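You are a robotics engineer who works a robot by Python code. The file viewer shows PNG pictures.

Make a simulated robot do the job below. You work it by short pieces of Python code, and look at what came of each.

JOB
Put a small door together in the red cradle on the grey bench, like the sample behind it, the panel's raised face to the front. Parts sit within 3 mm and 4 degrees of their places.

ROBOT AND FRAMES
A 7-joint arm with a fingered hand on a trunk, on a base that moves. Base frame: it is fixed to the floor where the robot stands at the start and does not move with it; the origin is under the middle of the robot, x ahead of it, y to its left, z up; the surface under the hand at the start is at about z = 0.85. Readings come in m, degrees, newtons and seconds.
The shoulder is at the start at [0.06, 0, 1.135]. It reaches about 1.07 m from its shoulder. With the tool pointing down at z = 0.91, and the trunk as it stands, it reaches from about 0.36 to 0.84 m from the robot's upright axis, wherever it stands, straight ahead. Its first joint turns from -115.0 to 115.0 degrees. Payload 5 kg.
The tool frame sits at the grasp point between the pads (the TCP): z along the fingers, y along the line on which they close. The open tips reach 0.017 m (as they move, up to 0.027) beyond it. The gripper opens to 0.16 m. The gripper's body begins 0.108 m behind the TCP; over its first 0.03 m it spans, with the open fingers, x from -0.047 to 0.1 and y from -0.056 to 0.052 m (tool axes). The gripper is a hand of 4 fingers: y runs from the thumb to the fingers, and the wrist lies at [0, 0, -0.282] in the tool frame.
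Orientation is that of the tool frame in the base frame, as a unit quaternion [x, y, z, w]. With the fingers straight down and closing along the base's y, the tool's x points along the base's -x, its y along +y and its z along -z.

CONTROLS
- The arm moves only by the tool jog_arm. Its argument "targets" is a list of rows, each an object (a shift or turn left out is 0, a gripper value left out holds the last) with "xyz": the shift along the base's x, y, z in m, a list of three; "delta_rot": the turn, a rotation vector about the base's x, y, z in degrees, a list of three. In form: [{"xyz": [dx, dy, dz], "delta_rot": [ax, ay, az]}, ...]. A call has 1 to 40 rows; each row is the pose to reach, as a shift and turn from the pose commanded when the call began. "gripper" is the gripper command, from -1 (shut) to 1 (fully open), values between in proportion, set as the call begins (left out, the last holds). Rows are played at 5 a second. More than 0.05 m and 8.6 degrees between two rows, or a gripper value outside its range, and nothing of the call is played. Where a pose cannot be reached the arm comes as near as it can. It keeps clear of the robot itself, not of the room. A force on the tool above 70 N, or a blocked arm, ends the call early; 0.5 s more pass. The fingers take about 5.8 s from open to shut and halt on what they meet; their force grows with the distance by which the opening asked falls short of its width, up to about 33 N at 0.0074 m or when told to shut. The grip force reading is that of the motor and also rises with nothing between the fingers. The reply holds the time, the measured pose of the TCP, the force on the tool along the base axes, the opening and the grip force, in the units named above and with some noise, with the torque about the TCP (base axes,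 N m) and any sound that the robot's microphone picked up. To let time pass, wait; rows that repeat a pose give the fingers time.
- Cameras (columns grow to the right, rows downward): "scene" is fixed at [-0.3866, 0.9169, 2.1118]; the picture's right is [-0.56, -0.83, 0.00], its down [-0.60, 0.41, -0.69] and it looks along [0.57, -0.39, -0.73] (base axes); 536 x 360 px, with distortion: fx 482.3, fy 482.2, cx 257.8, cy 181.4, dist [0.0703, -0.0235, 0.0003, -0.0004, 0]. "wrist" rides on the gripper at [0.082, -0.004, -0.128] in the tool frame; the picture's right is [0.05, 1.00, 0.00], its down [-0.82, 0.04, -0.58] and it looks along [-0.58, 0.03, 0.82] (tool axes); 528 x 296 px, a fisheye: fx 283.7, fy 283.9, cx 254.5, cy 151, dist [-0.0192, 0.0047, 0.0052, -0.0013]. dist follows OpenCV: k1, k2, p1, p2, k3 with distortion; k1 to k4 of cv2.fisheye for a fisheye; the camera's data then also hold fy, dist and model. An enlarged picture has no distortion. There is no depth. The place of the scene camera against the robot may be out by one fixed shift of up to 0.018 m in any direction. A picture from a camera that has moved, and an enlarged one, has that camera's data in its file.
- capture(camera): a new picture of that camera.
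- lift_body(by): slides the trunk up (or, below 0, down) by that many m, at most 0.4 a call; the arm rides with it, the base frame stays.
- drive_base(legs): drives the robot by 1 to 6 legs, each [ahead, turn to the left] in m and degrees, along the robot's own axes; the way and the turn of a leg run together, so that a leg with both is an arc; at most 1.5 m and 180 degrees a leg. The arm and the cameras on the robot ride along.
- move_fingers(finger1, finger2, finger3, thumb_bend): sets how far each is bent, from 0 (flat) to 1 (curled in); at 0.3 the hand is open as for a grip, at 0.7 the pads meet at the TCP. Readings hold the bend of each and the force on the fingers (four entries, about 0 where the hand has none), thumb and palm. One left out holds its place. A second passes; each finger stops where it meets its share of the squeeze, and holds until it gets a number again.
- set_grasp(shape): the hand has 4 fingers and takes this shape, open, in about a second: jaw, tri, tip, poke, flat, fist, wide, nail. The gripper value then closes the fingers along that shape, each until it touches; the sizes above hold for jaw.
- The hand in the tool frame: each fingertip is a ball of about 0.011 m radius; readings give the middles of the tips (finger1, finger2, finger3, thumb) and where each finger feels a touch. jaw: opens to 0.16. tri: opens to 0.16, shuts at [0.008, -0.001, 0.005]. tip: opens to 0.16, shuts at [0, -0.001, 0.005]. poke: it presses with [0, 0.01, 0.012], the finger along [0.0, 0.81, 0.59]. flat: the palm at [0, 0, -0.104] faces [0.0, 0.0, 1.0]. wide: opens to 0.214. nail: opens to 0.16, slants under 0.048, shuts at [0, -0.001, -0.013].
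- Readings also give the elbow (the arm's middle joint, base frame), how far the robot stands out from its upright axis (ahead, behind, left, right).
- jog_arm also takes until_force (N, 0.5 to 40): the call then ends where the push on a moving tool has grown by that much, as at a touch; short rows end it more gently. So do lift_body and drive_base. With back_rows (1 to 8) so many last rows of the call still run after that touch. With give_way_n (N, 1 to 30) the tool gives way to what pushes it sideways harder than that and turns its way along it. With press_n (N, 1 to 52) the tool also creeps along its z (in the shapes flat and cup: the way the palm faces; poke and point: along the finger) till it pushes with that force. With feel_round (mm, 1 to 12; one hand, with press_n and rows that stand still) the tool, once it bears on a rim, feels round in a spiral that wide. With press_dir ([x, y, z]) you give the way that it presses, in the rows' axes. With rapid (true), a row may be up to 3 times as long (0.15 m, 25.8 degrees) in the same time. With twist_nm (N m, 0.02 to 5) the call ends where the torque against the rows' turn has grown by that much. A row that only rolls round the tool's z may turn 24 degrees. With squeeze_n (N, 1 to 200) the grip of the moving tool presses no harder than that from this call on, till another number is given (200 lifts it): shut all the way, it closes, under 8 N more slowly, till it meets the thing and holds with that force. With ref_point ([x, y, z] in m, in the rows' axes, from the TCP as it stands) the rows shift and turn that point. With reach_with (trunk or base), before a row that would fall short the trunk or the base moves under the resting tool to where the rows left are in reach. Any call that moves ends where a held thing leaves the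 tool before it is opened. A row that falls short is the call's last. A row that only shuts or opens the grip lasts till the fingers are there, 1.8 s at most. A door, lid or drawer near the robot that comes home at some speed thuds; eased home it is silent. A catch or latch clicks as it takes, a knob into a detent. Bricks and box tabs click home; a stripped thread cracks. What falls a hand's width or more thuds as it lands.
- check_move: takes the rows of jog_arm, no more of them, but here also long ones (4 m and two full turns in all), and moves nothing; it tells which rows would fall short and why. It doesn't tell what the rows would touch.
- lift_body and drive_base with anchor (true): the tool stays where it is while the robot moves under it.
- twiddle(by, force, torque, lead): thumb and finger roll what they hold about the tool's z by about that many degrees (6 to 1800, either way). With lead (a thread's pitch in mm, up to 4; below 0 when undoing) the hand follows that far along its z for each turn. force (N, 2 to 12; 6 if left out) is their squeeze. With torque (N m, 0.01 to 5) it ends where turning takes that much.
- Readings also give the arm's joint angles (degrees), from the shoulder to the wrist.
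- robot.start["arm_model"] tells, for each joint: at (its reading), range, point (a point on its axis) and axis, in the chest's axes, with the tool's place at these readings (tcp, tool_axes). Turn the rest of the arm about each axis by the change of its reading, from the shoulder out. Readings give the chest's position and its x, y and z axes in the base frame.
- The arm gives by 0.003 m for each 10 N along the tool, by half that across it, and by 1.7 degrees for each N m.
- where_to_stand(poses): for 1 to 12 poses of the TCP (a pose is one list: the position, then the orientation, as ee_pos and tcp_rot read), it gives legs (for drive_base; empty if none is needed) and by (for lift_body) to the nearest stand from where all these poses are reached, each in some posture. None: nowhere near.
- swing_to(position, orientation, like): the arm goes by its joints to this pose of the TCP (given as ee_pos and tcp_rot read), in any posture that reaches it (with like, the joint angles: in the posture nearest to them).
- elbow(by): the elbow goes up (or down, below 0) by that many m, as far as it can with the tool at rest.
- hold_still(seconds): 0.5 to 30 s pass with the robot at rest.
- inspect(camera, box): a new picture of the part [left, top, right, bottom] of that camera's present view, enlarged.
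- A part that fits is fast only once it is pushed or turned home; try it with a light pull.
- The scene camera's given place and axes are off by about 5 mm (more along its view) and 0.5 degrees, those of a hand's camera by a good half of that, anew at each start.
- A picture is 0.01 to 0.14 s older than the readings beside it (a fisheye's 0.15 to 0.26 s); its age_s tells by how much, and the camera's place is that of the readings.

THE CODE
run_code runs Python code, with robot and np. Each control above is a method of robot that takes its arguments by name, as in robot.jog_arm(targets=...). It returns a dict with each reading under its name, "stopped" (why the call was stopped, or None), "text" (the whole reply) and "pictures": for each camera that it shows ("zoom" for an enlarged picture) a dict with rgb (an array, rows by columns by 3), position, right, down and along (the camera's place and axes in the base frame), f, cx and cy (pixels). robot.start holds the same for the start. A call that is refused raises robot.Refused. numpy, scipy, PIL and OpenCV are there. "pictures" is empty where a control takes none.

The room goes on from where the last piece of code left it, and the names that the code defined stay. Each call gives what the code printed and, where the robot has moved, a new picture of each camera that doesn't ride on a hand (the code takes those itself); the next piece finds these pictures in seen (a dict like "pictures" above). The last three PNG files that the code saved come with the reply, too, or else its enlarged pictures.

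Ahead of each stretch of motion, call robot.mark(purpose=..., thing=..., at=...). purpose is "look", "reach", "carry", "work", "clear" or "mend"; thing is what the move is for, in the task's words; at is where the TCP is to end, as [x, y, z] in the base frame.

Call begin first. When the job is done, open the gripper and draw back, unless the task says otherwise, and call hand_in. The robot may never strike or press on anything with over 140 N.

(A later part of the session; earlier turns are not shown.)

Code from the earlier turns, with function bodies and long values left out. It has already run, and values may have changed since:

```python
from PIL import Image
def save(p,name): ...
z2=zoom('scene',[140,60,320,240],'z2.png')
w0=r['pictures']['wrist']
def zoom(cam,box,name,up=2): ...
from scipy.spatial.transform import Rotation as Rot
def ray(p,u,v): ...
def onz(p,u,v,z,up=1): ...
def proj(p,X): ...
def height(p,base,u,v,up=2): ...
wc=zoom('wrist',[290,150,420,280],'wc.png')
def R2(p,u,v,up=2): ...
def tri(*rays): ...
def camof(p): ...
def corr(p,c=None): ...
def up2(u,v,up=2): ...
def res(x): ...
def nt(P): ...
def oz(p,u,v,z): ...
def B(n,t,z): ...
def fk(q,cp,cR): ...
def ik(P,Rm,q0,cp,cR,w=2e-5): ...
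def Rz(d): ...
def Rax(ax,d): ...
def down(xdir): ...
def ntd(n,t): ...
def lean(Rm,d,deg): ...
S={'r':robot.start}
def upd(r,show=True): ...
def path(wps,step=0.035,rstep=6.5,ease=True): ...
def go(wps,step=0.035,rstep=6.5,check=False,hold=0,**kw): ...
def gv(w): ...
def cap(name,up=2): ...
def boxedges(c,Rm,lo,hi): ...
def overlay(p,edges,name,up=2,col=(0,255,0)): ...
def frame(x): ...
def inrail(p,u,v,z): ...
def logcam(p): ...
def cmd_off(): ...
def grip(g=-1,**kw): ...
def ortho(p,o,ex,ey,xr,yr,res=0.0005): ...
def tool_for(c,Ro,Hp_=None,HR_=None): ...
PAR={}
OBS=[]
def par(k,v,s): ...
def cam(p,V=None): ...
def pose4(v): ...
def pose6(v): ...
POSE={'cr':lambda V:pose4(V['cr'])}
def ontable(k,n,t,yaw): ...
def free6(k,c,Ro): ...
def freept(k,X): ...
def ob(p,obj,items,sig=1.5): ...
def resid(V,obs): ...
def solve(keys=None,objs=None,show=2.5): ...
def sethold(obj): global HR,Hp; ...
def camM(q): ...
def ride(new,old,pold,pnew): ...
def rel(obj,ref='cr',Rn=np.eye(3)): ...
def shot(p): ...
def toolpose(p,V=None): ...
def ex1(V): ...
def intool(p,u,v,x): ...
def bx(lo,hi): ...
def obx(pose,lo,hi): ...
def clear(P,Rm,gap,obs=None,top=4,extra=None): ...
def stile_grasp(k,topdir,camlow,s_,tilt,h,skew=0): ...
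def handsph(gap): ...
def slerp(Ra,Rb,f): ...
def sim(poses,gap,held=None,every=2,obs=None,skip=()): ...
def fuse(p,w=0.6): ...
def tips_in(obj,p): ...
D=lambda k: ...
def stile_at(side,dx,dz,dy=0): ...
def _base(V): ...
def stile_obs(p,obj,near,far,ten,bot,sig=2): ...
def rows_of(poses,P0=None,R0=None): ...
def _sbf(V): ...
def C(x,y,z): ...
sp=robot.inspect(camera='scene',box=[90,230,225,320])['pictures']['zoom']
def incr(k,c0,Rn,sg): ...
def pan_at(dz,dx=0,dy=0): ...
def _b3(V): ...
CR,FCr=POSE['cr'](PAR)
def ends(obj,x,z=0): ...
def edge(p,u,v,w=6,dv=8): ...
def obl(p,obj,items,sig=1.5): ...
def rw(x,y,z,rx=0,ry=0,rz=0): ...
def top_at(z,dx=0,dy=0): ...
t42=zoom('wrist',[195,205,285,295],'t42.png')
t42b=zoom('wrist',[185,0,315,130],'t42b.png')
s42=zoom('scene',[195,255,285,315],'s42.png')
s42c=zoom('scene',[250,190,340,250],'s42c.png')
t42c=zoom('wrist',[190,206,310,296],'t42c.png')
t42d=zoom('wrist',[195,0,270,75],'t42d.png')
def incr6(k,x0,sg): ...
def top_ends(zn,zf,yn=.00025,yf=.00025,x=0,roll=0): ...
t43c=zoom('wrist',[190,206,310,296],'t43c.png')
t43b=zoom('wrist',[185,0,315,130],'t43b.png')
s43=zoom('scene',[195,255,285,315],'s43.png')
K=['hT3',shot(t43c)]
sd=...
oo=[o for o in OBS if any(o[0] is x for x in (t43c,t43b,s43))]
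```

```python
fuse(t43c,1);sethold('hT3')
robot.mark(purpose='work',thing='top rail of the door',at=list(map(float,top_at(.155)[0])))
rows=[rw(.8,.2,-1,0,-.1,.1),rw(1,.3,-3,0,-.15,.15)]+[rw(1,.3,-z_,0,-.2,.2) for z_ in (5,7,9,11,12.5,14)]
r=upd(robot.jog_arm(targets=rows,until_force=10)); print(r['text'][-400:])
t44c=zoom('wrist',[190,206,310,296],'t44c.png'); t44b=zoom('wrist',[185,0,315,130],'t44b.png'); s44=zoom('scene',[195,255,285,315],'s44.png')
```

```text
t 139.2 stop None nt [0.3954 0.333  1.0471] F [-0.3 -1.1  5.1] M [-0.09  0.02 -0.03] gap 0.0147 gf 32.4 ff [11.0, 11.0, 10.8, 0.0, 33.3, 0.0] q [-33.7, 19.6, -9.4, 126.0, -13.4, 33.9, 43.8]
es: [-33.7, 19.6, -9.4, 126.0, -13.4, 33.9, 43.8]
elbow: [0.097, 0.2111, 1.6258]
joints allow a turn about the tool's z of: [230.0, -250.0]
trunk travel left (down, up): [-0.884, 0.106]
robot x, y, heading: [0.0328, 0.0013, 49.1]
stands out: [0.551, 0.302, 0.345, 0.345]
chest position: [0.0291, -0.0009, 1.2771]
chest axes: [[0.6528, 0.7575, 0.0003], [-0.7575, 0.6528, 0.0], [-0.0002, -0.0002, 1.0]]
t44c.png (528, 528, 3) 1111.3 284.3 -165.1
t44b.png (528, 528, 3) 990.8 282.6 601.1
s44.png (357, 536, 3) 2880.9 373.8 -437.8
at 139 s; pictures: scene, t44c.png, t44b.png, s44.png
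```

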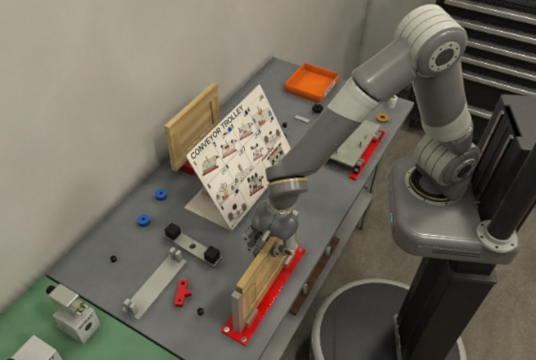

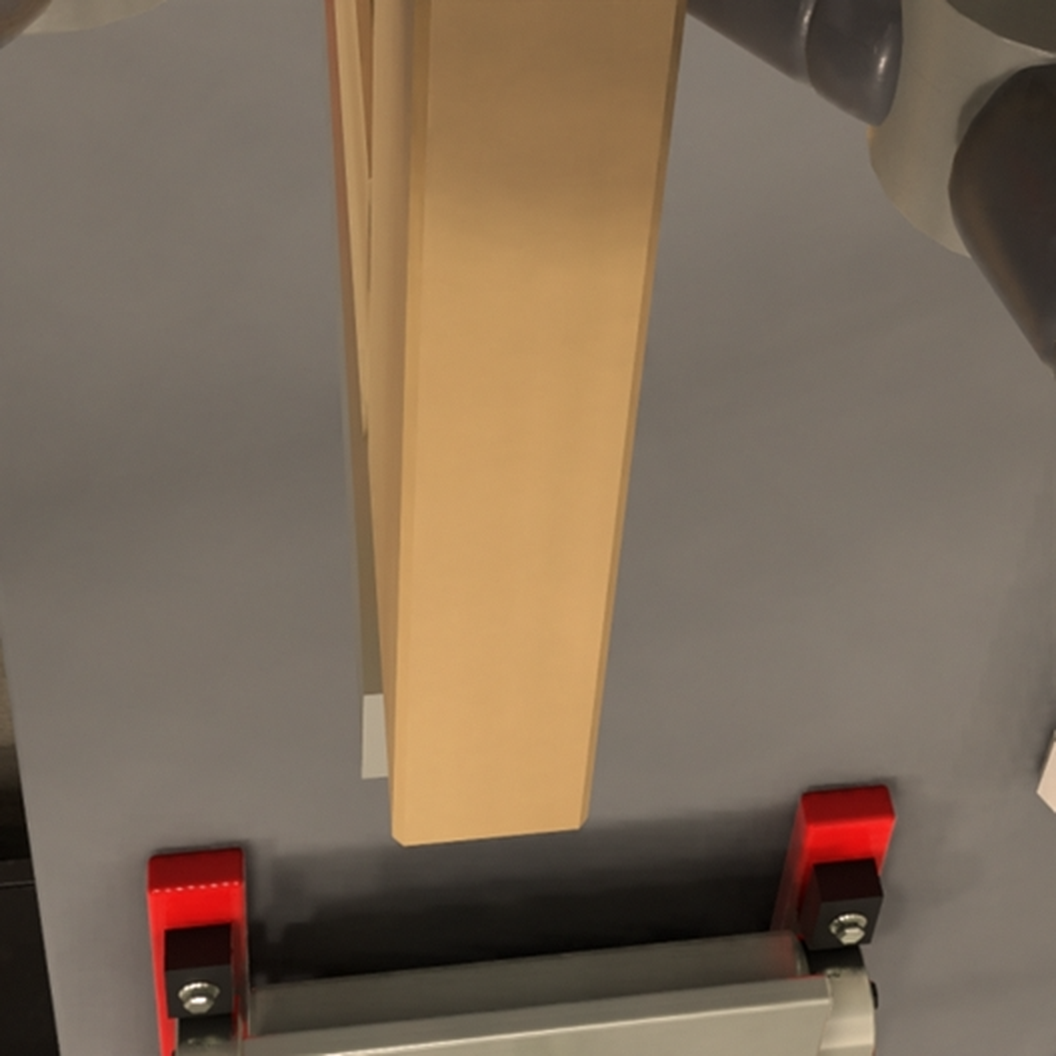

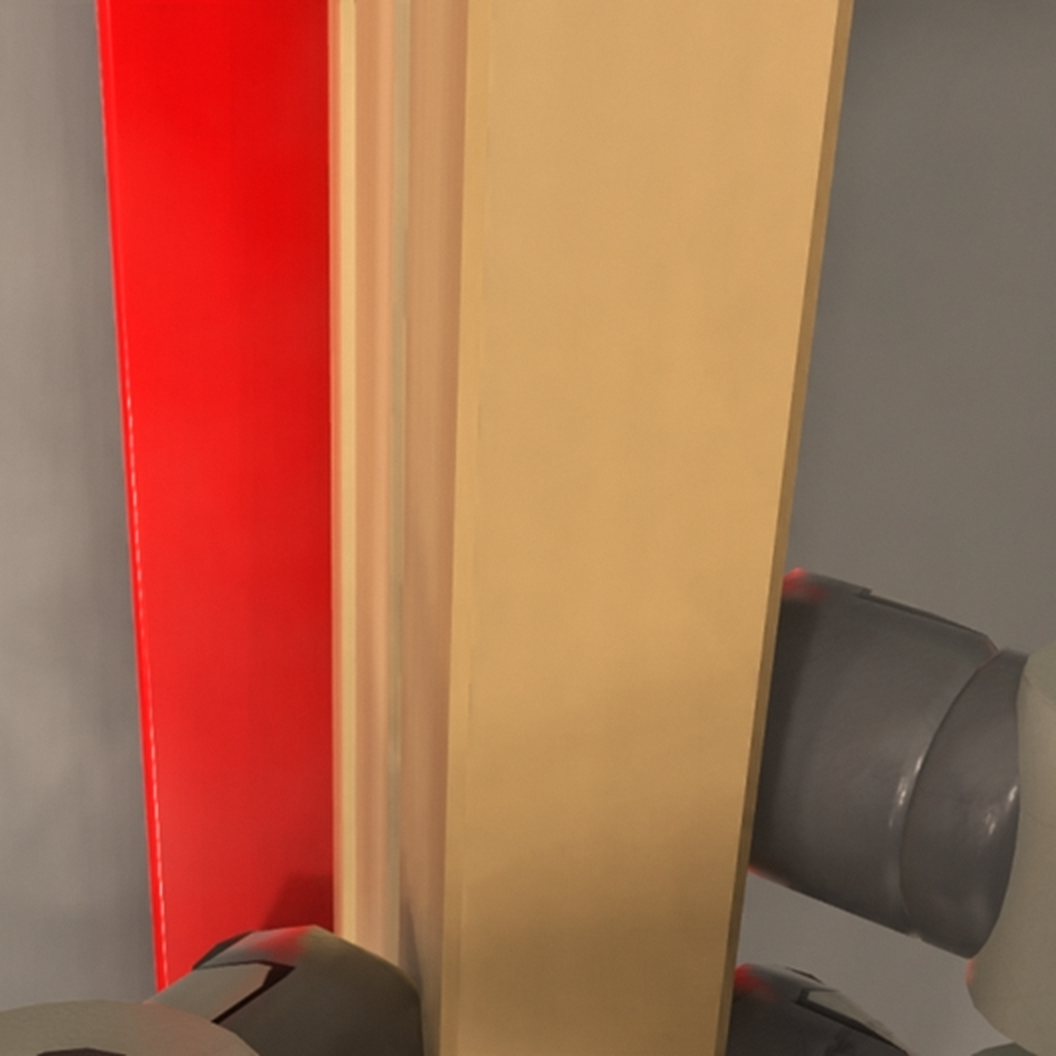

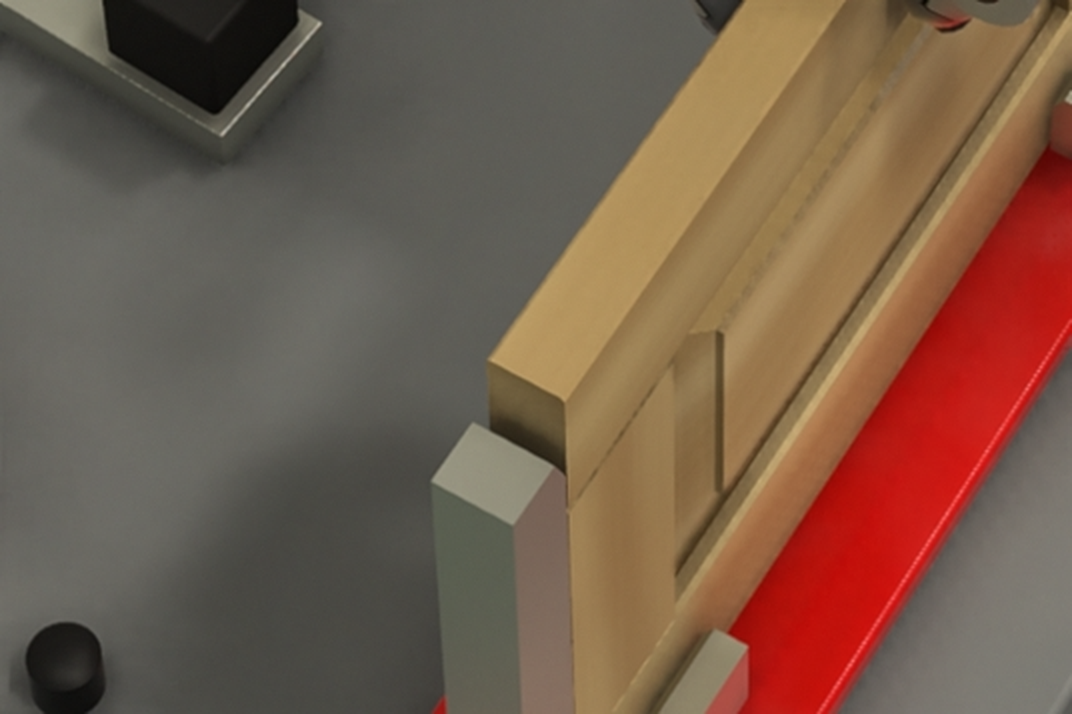

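```python
incr6('hT4',[0,0,.156,0,0,0],[.0005,.01,.01,.05,.05,.05])
ob(t44c,'hT4',[(404,845,'-L,W-.001,H'),(580,828,'-L,-W+.001,H'),(392,836,'-L,W,H-.001'),(589,816,'-L,-W,H-.001')],2)
obl(t44c,'hT4',[(684,20,'0,-W,H-.001',0)])
ob(t44c,'cr',[(362,695,'-Lp-cp,wp,hp'),(361,779,'-Lp-dp,wp,hp')])
ob(t44c,'plate4',[(830,1000,'0,0,0')],2.5)
obl(t44b,'base3',[(328,4,'0,W,0',0),(333,800,'0,W,0',0)])
obl(t44b,'hT4',[(467,4,'0,W,H-.001',0),(440,1050,'0,W,H-.001',0),(854,4,'0,-W,H-.001',0),(727,1050,'0,-W,H-.001',0)])
ob(s44,'hT4',[(488,360,'L,-W+.0003,H-.0007'),(565,402,'L,W-.0005,H-.0005'),(569,509,'L,W,.001'),(740,8,'0,-W+.0003,H-.0007',0)],1.5)
K=['hT4',shot(t44c)]
for i in range(2): sd=solve(K,['hT4','cr','base3','plate1','plate4'])
rel('hT4');ends('hT4',.14);print(sd['hT4'],PAR[shot(t44c)])
s44c=zoom('scene',[235,205,325,295],'s44c.png'); t44e=zoom('wrist',[195,195,265,265],'t44e.png'); ss=zoom('scene',[140,75,260,180],'ss.png')
print(S['r']['text'][:900])
```

```text
[np.float64(0.2)]
[np.float64(-0.5), np.float64(-0.3)]
[np.float64(0.9), np.float64(-1.0), np.float64(-1.2), np.float64(-2.0)]
  big base3 0,gw,H-ch [382.5   4.5] [6.6]
cost 78.7 n 259
  big base3 0,gw,H-ch [382.5   4.5] [6.6]
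cost 78.7 n 259
hT4 in cr [ -0.34  -0.73 154.57] [-0.15  0.    0.33]
[139.66   0.07 154.56]
[-140.34   -1.53  154.58]
[0.0004 0.0003 0.0004 0.007  0.002  0.0009] [-0.0005 -0.0007  0.0005 -0.0028  0.0001 -0.0018]
s44c.png (357, 536, 3) 1924.1 179.6 -94.1
t44e.png (528, 528, 3) 1904.0 442.0 -297.7
ss.png (357, 536, 3) 1645.6 464.2 361.9
time_s: 139.2
ee_pos: [0.216, 0.4697, 1.0471]
tcp_rot: [0.53, 0.845, 0.059, 0.032]
ft_force: [0.2, -1.1, 5.1]
moment: [-0.09, -0.02, -0.03]
finger_gap: 0.0147
gripper_force: 32.4
shape: jaw
bend: [0.67, 0.67, 0.67, 0.66]
finger forces: [11.0, 11.0, 10.8, 0.0, 33.3, 0.0]
fingertips: [[0.0296, 0.0163, 0.0065], [-0.0002, 0.0167, 0.0067], [-0.0294, 0.0155, 0.0058], [0.0001, -0.0178, 0.0028]]
touch: [[0.0298, 0.0088, 0.0044], [-0.0001, 0.009, 0.0048], [-0.0302, 0.0093, 0.0052], [-0.0004, -0.0099, 0.0053]]
joint angles: [-33.7, 19.6, -9.4, 126.0, -13.4, 33.9, 43.8]
elbow: [0.097, 0.2111, 1.6258]
joints allow a turn about the tool's z of: [230.0, -250.0]
trunk travel left (down, up): [-0.884, 0.106]
robot x, y, heading: [0.0328, 0.0013, 49.1]
stands out: [0.551, 0.302, 0.345, 0.345]
chest position: [0.0291, -0.0009, 1.2771]
chest axes: [[0.6528, 0.7575, 0.0003], [-0.7575, 0.6528, 0.0], [-0.0002
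at 139 s; pictures: s44c.png, t44e.png, ss.png
```

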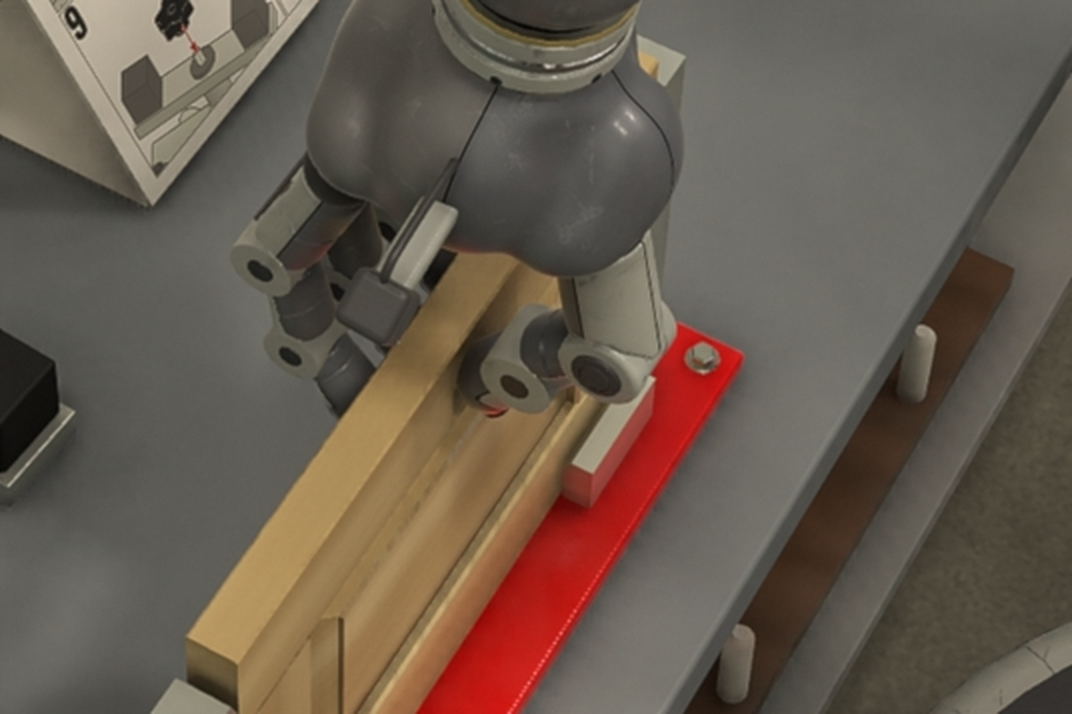

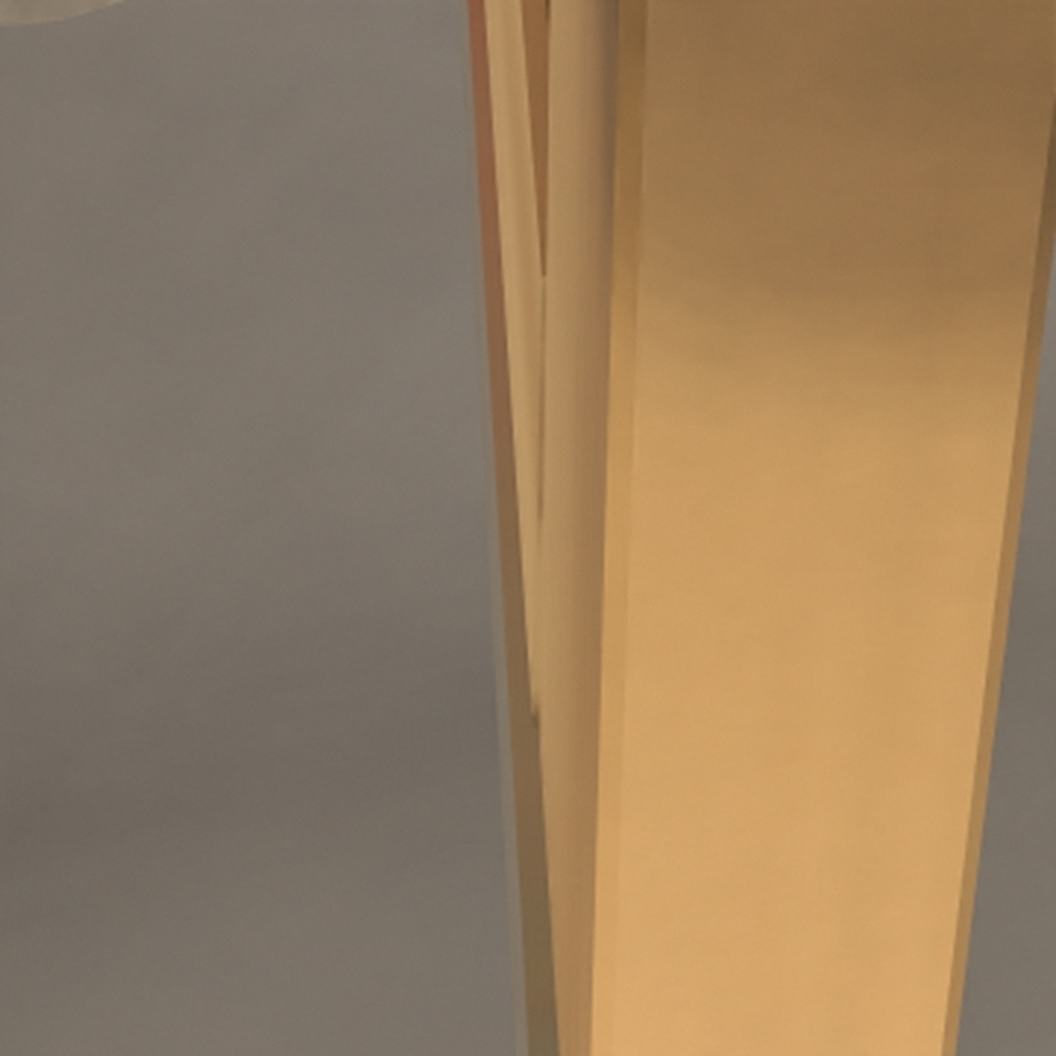

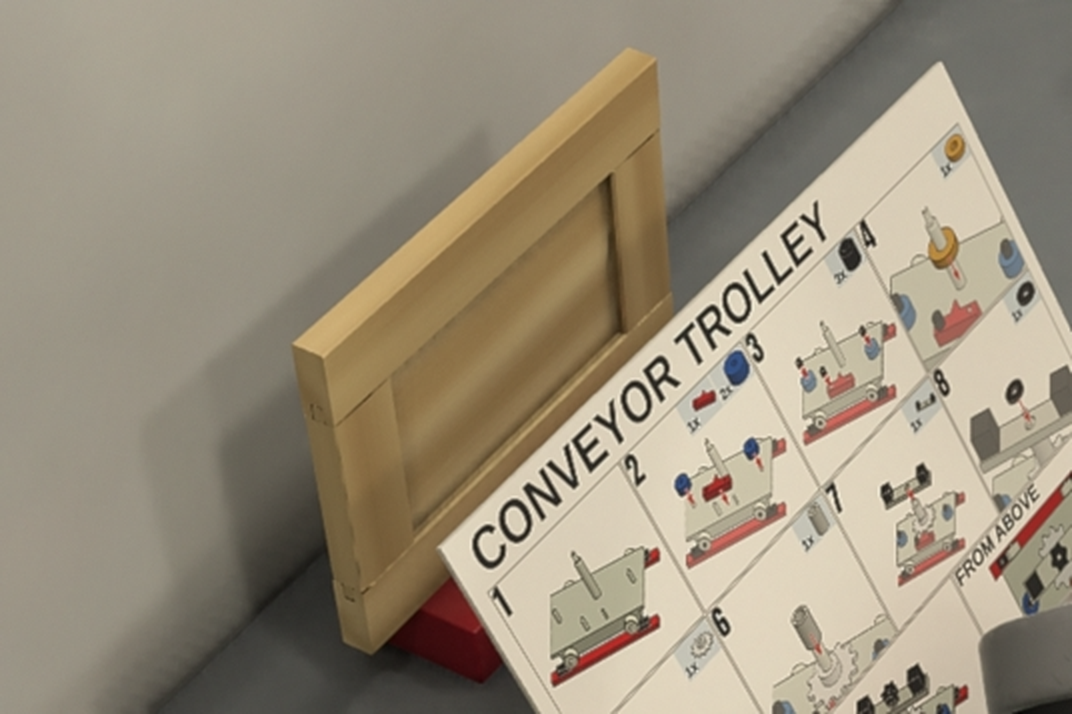

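```python
ss2=zoom('scene',[150,95,240,155],'ss2.png')
for nm_ in ['z1','z2','za','zb','zc','zd','ze','zf','wa','wb','wc','zg','zh','zi','wd','zj','zk','zl','zm','zn','zo']:
    p_=globals()[nm_]
    try: print(nm_,camof(p_),np.round(p_['position'],2),p_['f'],p_['cx'],p_['cy'])
    except Exception as e_: print(nm_,'-')
for k_ in ['sample TR front','sample TR back']: print(k_,FCr.T@(POSE[k_](PAR)[0]-CR))
```

```text
ss2.png (357, 536, 3) 2876.9 641.3 514.3
z1 scene [-0.39  0.92  2.11] 827.3 323.3 53.7
z2 scene [-0.39  0.92  2.11] 960.7 322.9 240.7
za scene [-0.39  0.92  2.11] 2873.0 46.7 -51.1
zb scene [-0.39  0.92  2.11] 2876.9 522.7 -111.0
zc scene [-0.39  0.92  2.11] 1922.3 664.2 -192.1
zd scene [-0.39  0.92  2.11] 2472.2 345.8 -501.8
ze scene [-0.39  0.92  2.11] 2464.6 116.5 -120.1
zf scene [-0.39  0.92  2.11] 1727.6 438.1 380.0
wa wrist [0.45 0.03 1.37] 1172.9 238.9 68.9
wb wrist [0.45 0.03 1.37] 344.1 -82.1 463.9
wc wrist [0.45 0.03 1.37] 875.4 -110.3 17.2
zg scene [-0.39  0.92  2.11] 2157.7 168.8 73.2
zh scene [-0.39  0.92  2.11] 2878.3 254.7 663.3
zi scene [-0.39  0.92  2.11] 1726.2 10.9 326.3
wd wrist [0.45 0.03 1.37] 498.6 437.9 443.9
zj scene [-0.39  0.92  2.11] 914.6 16.6 21.5
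zk scene [-0.39  0.92  2.11] 868.8 42.7 323.7
zl scene [-0.39  0.92  2.11] 1741.8 9.0 649.2
zm scene [-0.39  0.92  2.11] 2880.9 -398.8 8.2
zn scene [-0.39  0.92  2.11] 2873.0 670.4 395.1
zo scene [-0.39  0.92  2.11] 2171.0 -76.8 -439.8
sample TR front [-0.5018 -0.4932  0.2288]
sample TR back [-0.5018 -0.5116  0.2297]
at 139 s; pictures: ss2.png
```

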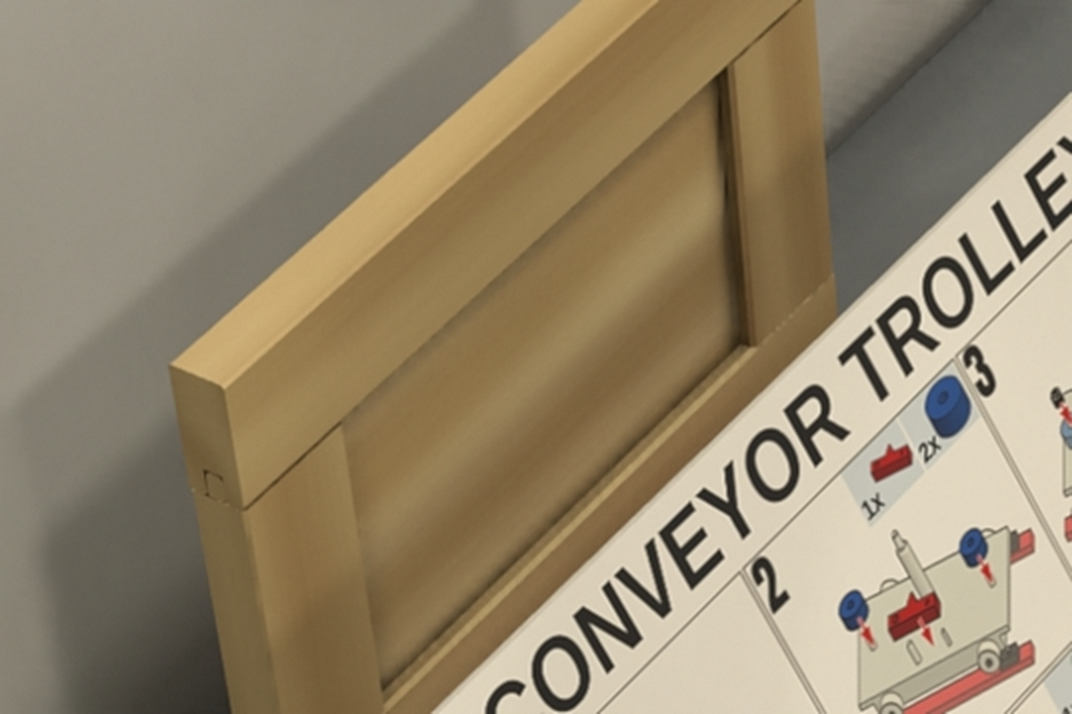

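```python
print({k:round(D(k)*1000,2) for k in ['Pw','Ph','Pt','pc','b1','b2','fy']})
print(sorted(set(o[4] for o in OBS if o[1] in('pan0','hP','hP3'))))
Sc=C(-.362,-.502,.13)
cands=[]
for nm_,p_ in list(globals().items()):
    if isinstance(p_,dict) and 'rgb' in p_ and 'position' in p_:
        M_=np.stack([p_['right'],p_['down'],p_['along']]);c_=M_@(Sc-np.array(p_['position']))
        if c_[2]>0:
            if p_.get('model')=='fisheye':
                th=np.arctan2(np.hypot(*c_[:2]),c_[2]);a_=p_['f']*th*c_[:2]/np.hypot(*c_[:2])+[p_['cx'],p_['cy']]
            else: a_=p_['f']*c_[:2]/c_[2]+[p_['cx'],p_['cy']]
            h_,w_=p_['rgb'].shape[:2]
            if 0<a_[0]<w_ and 0<a_[1]<h_: print(nm_,camof(p_),(FCr.T@(np.array(p_['position'])-CR)).round(2),p_['f'],a_.round())
```

```text
{'Pw': np.float64(104.21), 'Ph': np.float64(129.11), 'Pt': np.float64(2.96), 'pc': np.float64(1.0), 'b1': np.float64(14.01), 'b2': np.float64(30.47), 'fy': np.float64(9.02)}
['-Pw+b1,Pt,Ph-b1', '-Pw+b2,fy,Ph-b2', '-Pw+b2,fy,b2', '-Pw+pc,Pt,Ph-pc', '-Pw+pc/2,-Pt+pc/2,Ph-pc/2', '-Pw,-Pt+pc,Ph', '-Pw,0,Ph', '-Pw,Pt-pc,Ph', '0,-Pt+pc,Ph', '0,-Pt,Ph-pc', '0,Pt,Ph', '0,Pt,Ph-b1', '0,Pt,Ph-pc', '0,Pt,pc', '0,fy,Ph-b2', '0,fy,b2', 'Pw,0,0', 'Pw,0,Ph', 'Pw-b1,Pt,Ph-b1', 'Pw-b2,fy,Ph-b2', 'Pw-b2,fy,b2', 'Pw-pc,-Pt,0', 'Pw-pc,Pt,Ph']
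p scene [0.65 0.36 1.25] 482.3 [198. 131.]
z2 scene [0.65 0.36 1.25] 960.7 [203. 141.]
w0 wrist [-0.5  -0.03  0.51] 283.7 [402. 197.]
zf scene [0.65 0.36 1.25] 1727.6 [222. 200.]
wb wrist [-0.5  -0.03  0.51] 344.1 [118. 525.]
wc wrist [-0.5  -0.03  0.51] 875.4 [398. 173.]
zn scene [0.65 0.36 1.25] 2873.0 [311.  96.]
w4 wrist [0.06 0.03 0.43] 283.7 [430. 186.]
w5 wrist [0.06 0.03 0.34] 283.7 [453. 225.]
w6 wrist [0.06 0.03 0.18] 283.7 [488. 283.]
w8 wrist [0.06 0.03 0.15] 283.7 [494. 294.]
w16 wrist [-0.08 -0.06  0.15] 283.7 [ 89. 261.]
w17 wrist [-0.08 -0.06  0.15] 283.7 [ 89. 261.]
w18 wrist [-0.08 -0.08  0.1 ] 283.7 [ 85. 292.]
w19 wrist [-0.08 -0.08  0.1 ] 283.7 [ 85. 292.]
w27 wrist [0.19 0.01 0.33] 283.7 [437. 276.]
w32 wrist [0.08 0.02 0.4 ] 283.7 [444. 225.]
w37 wrist [0.08 0.02 0.26] 283.7 [479. 277.]
w41 wrist [0.08 0.02 0.35] 283.7 [459. 242.]
ss scene [0.65 0.36 1.25] 1645.6 [259. 190.]
ss2 scene [0.65 0.36 1.25] 2876.9 [282. 215.]
at 139 s; pictures: none, as the robot has not moved
```

```python
def sv(p_,n__,box=None,up=2,ac=False):
    im=Image.fromarray(np.asarray(p_['rgb']).astype('uint8'))
    if box: im=im.crop(box)
    if ac:
        from PIL import ImageOps; im=ImageOps.autocontrast(im.convert('L'),cutoff=1)
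    im.resize((im.width*up,im.height*up),Image.LANCZOS).save(n__)
sv(wc,'wc.png'); sv(ss2,'ss2c.png',(160,20,400,357),3,True); sv(w0,'w0.png',(330,110,500,280),6)
```

```text
at 139 s; pictures: wc.png, ss2c.png, w0.png
```

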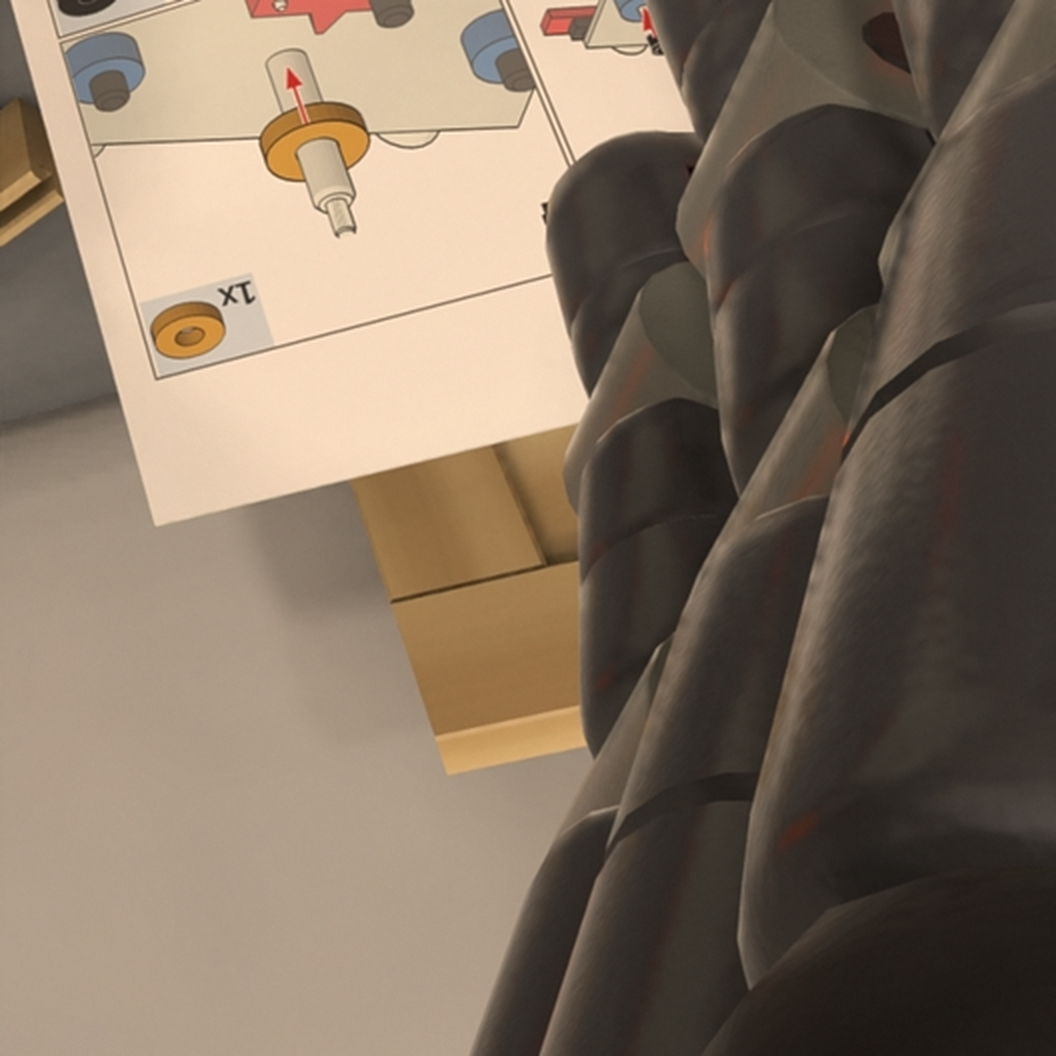

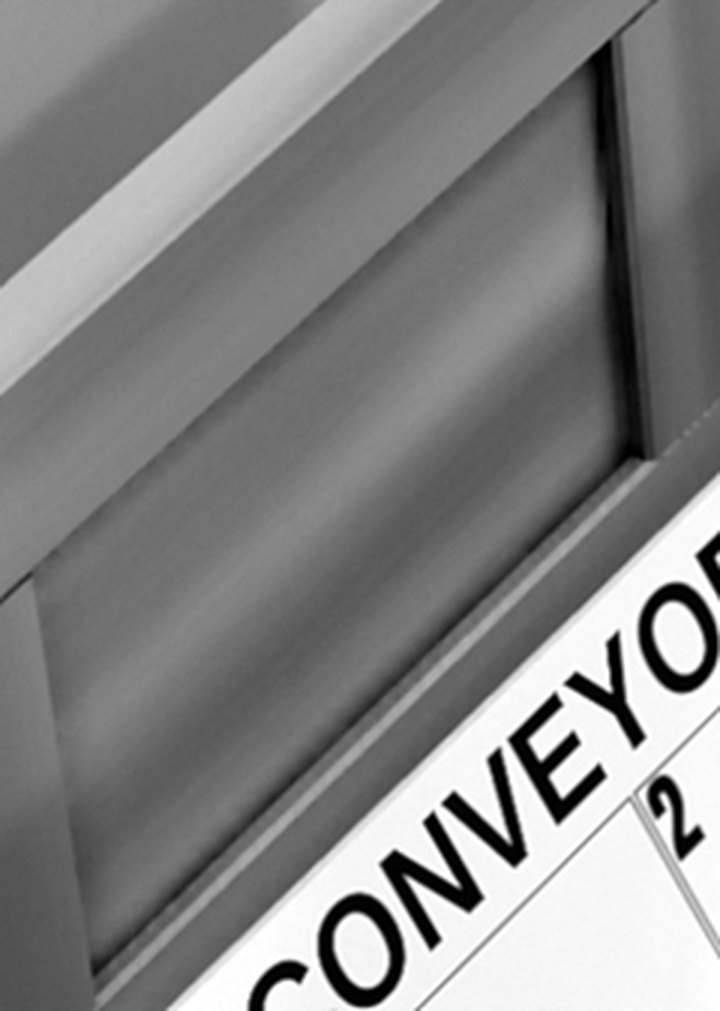

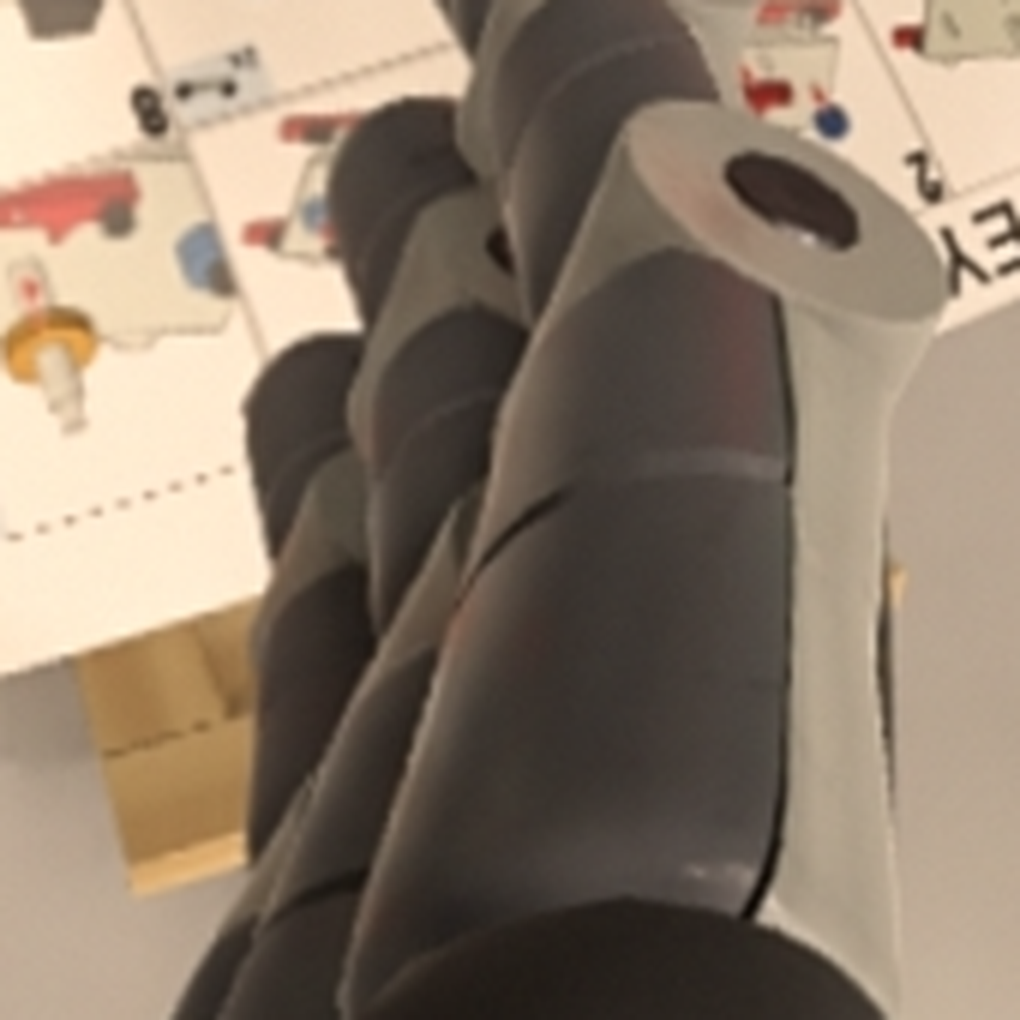

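```python
for k_ in ['pan0','rail0','top','sA','sB']: rel(k_)
sv(robot.start['pictures']['scene'],'start.png'); sv(z2,'z2.png'); sv(sp,'sp.png')
print(robot.start['text'][:1500])
```

```text
pan0 in cr [ 154.5  -285.57   -4.56] [-0.84  0.    0.01]
rail0 in cr [-695.45 -492.58   -9.68] [ 0.    0.   24.58]
top in cr [-261.81 -149.1    -9.68] [0.   0.   3.45]
sA in cr [-254.63  -30.18   -9.68] [  -0.     -0.   -100.07]
sB in cr [ -78.6  -244.47   -9.68] [ -0.   -0.  -97.5]
time_s: 0.0
ee_pos: [0.5329, 0.0324, 1.2442]
tcp_rot: [0.001, 1.0, -0.001, 0.0]
ft_force: [-0.4, 0.7, -0.2]
moment: [-0.02, 0.01, 0.01]
finger_gap: 0.1599
gripper_force: 0.1
shape: jaw
bend: [0.3, 0.3, 0.3, 0.3]
finger forces: [0.1, 0.0, 0.0, 0.1, 0.1, 0.1]
fingertips: [[0.0301, 0.0897, 0.0073], [0.0002, 0.0904, 0.0075], [-0.0291, 0.0899, 0.0075], [0.0002, -0.0916, 0.0043]]
joint angles: [4.4, 5.9, 9.3, 88.5, -33.4, 103.6, -117.6]
elbow: [0.1379, -0.0016, 1.5157]
trunk travel left (down, up): [-0.744, 0.246]
robot x, y, heading: [-0.0038, -0.0019, -0.1]
stands out: [0.595, 0.302, 0.345, 0.345]
chest position: [0.0001, 0.0001, 1.1349]
chest axes: [[1.0, 0.0, 0.0], [0.0, 1.0, -0.0001], [0.0, 0.0001, 1.0]]
at 139 s; pictures: start.png, z2.png, sp.png
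```

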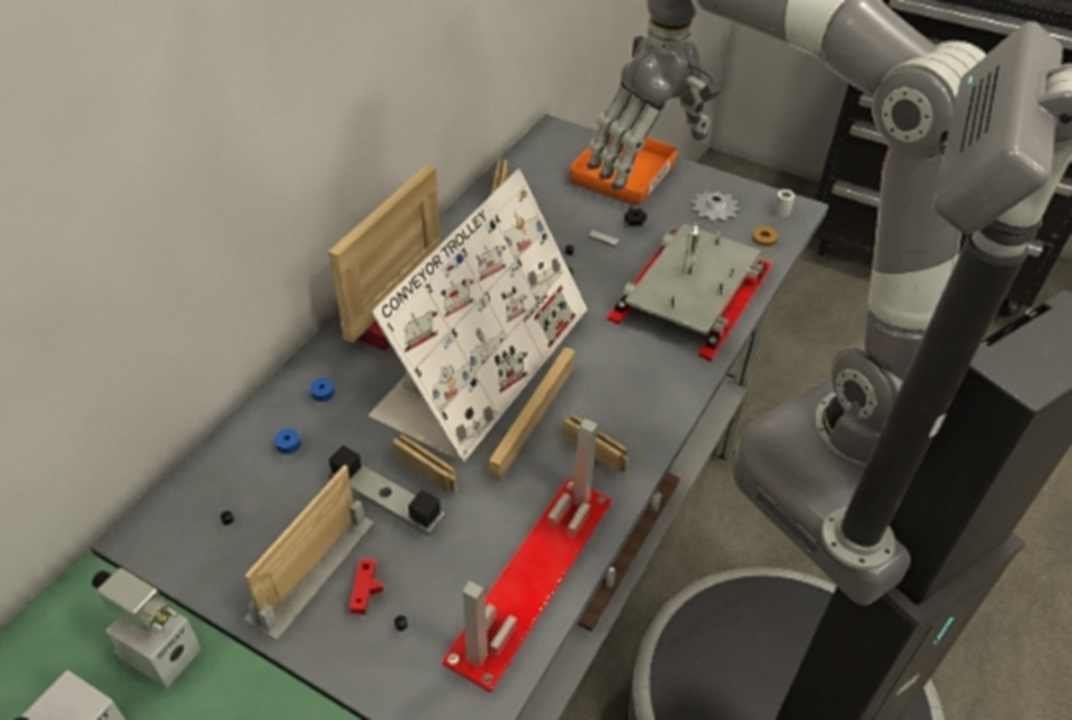

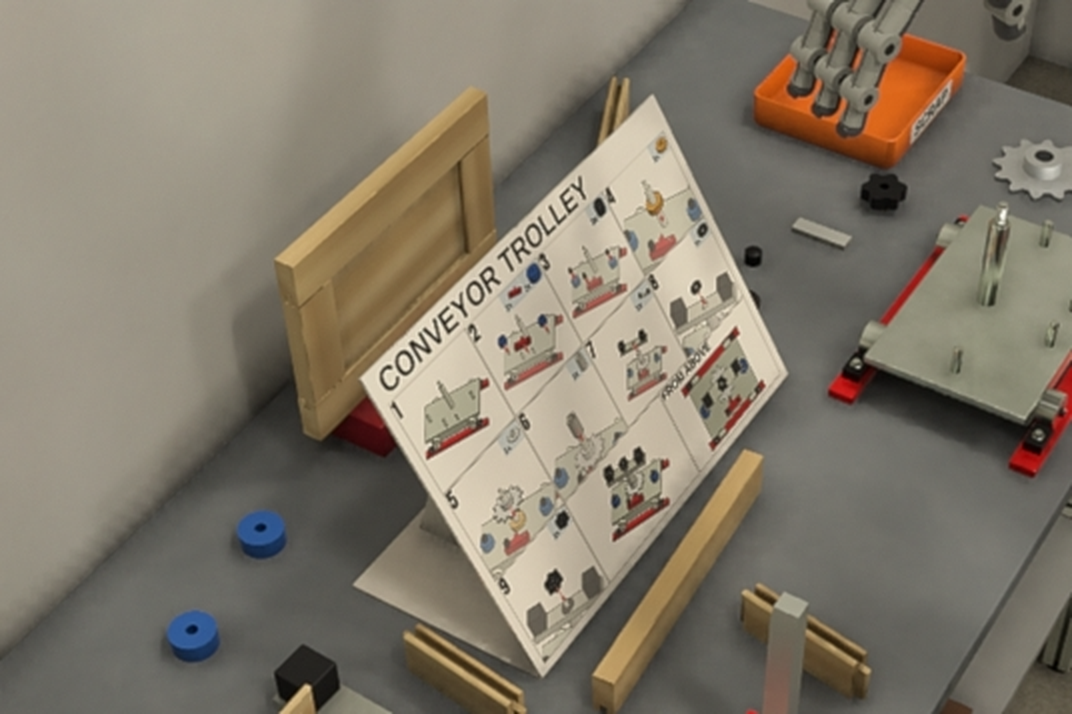

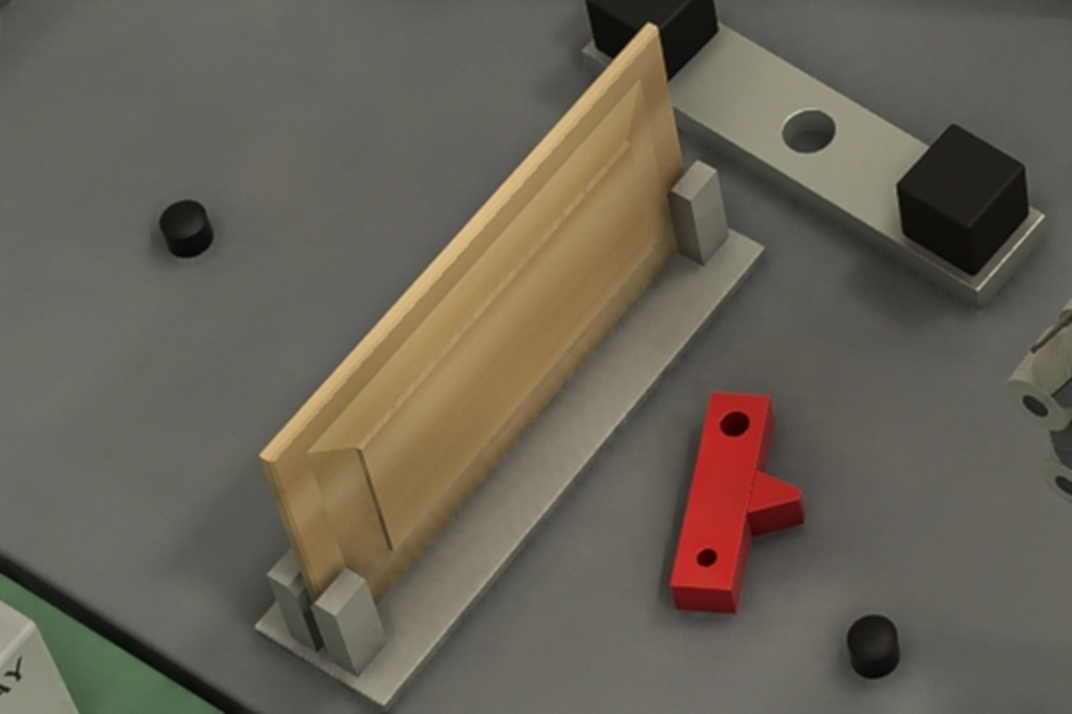

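```python
Pend=S['P']+FCr@np.array([-.06,.06,.17])
robot.mark(purpose='clear',thing='top rail of the door',at=list(map(float,Pend)))
grip(gv(0.042))
t45=zoom('wrist',[190,206,310,296],'t45.png'); s45=zoom('scene',[195,255,285,315],'s45.png'); w45=cap('w45.png')
```

```text
t 141.2 stop None nt [0.3952 0.3333 1.0476] F [0.  0.5 0. ] M [-0.01  0.02  0.02] gap 0.0428 gf 0.1 ff [0.1, 0.0, 0.0, 0.0, 0.1, 0.0] q [-33.7, 19.4, -9.3, 126.1, -13.4, 33.9, 43.8]
[[0.0304, 0.0311, 0.0061], [-0.0002, 0.0311, 0.0054], [-0.0299, 0.0312, 0.007], [0.0001, -0.0348, 0.0047]]
t45.png (528, 528, 3) 1111.3 284.3 -165.1
s45.png (357, 536, 3) 2880.9 373.8 -437.8
at 141 s; pictures: scene, t45.png, s45.png, w45.png
```

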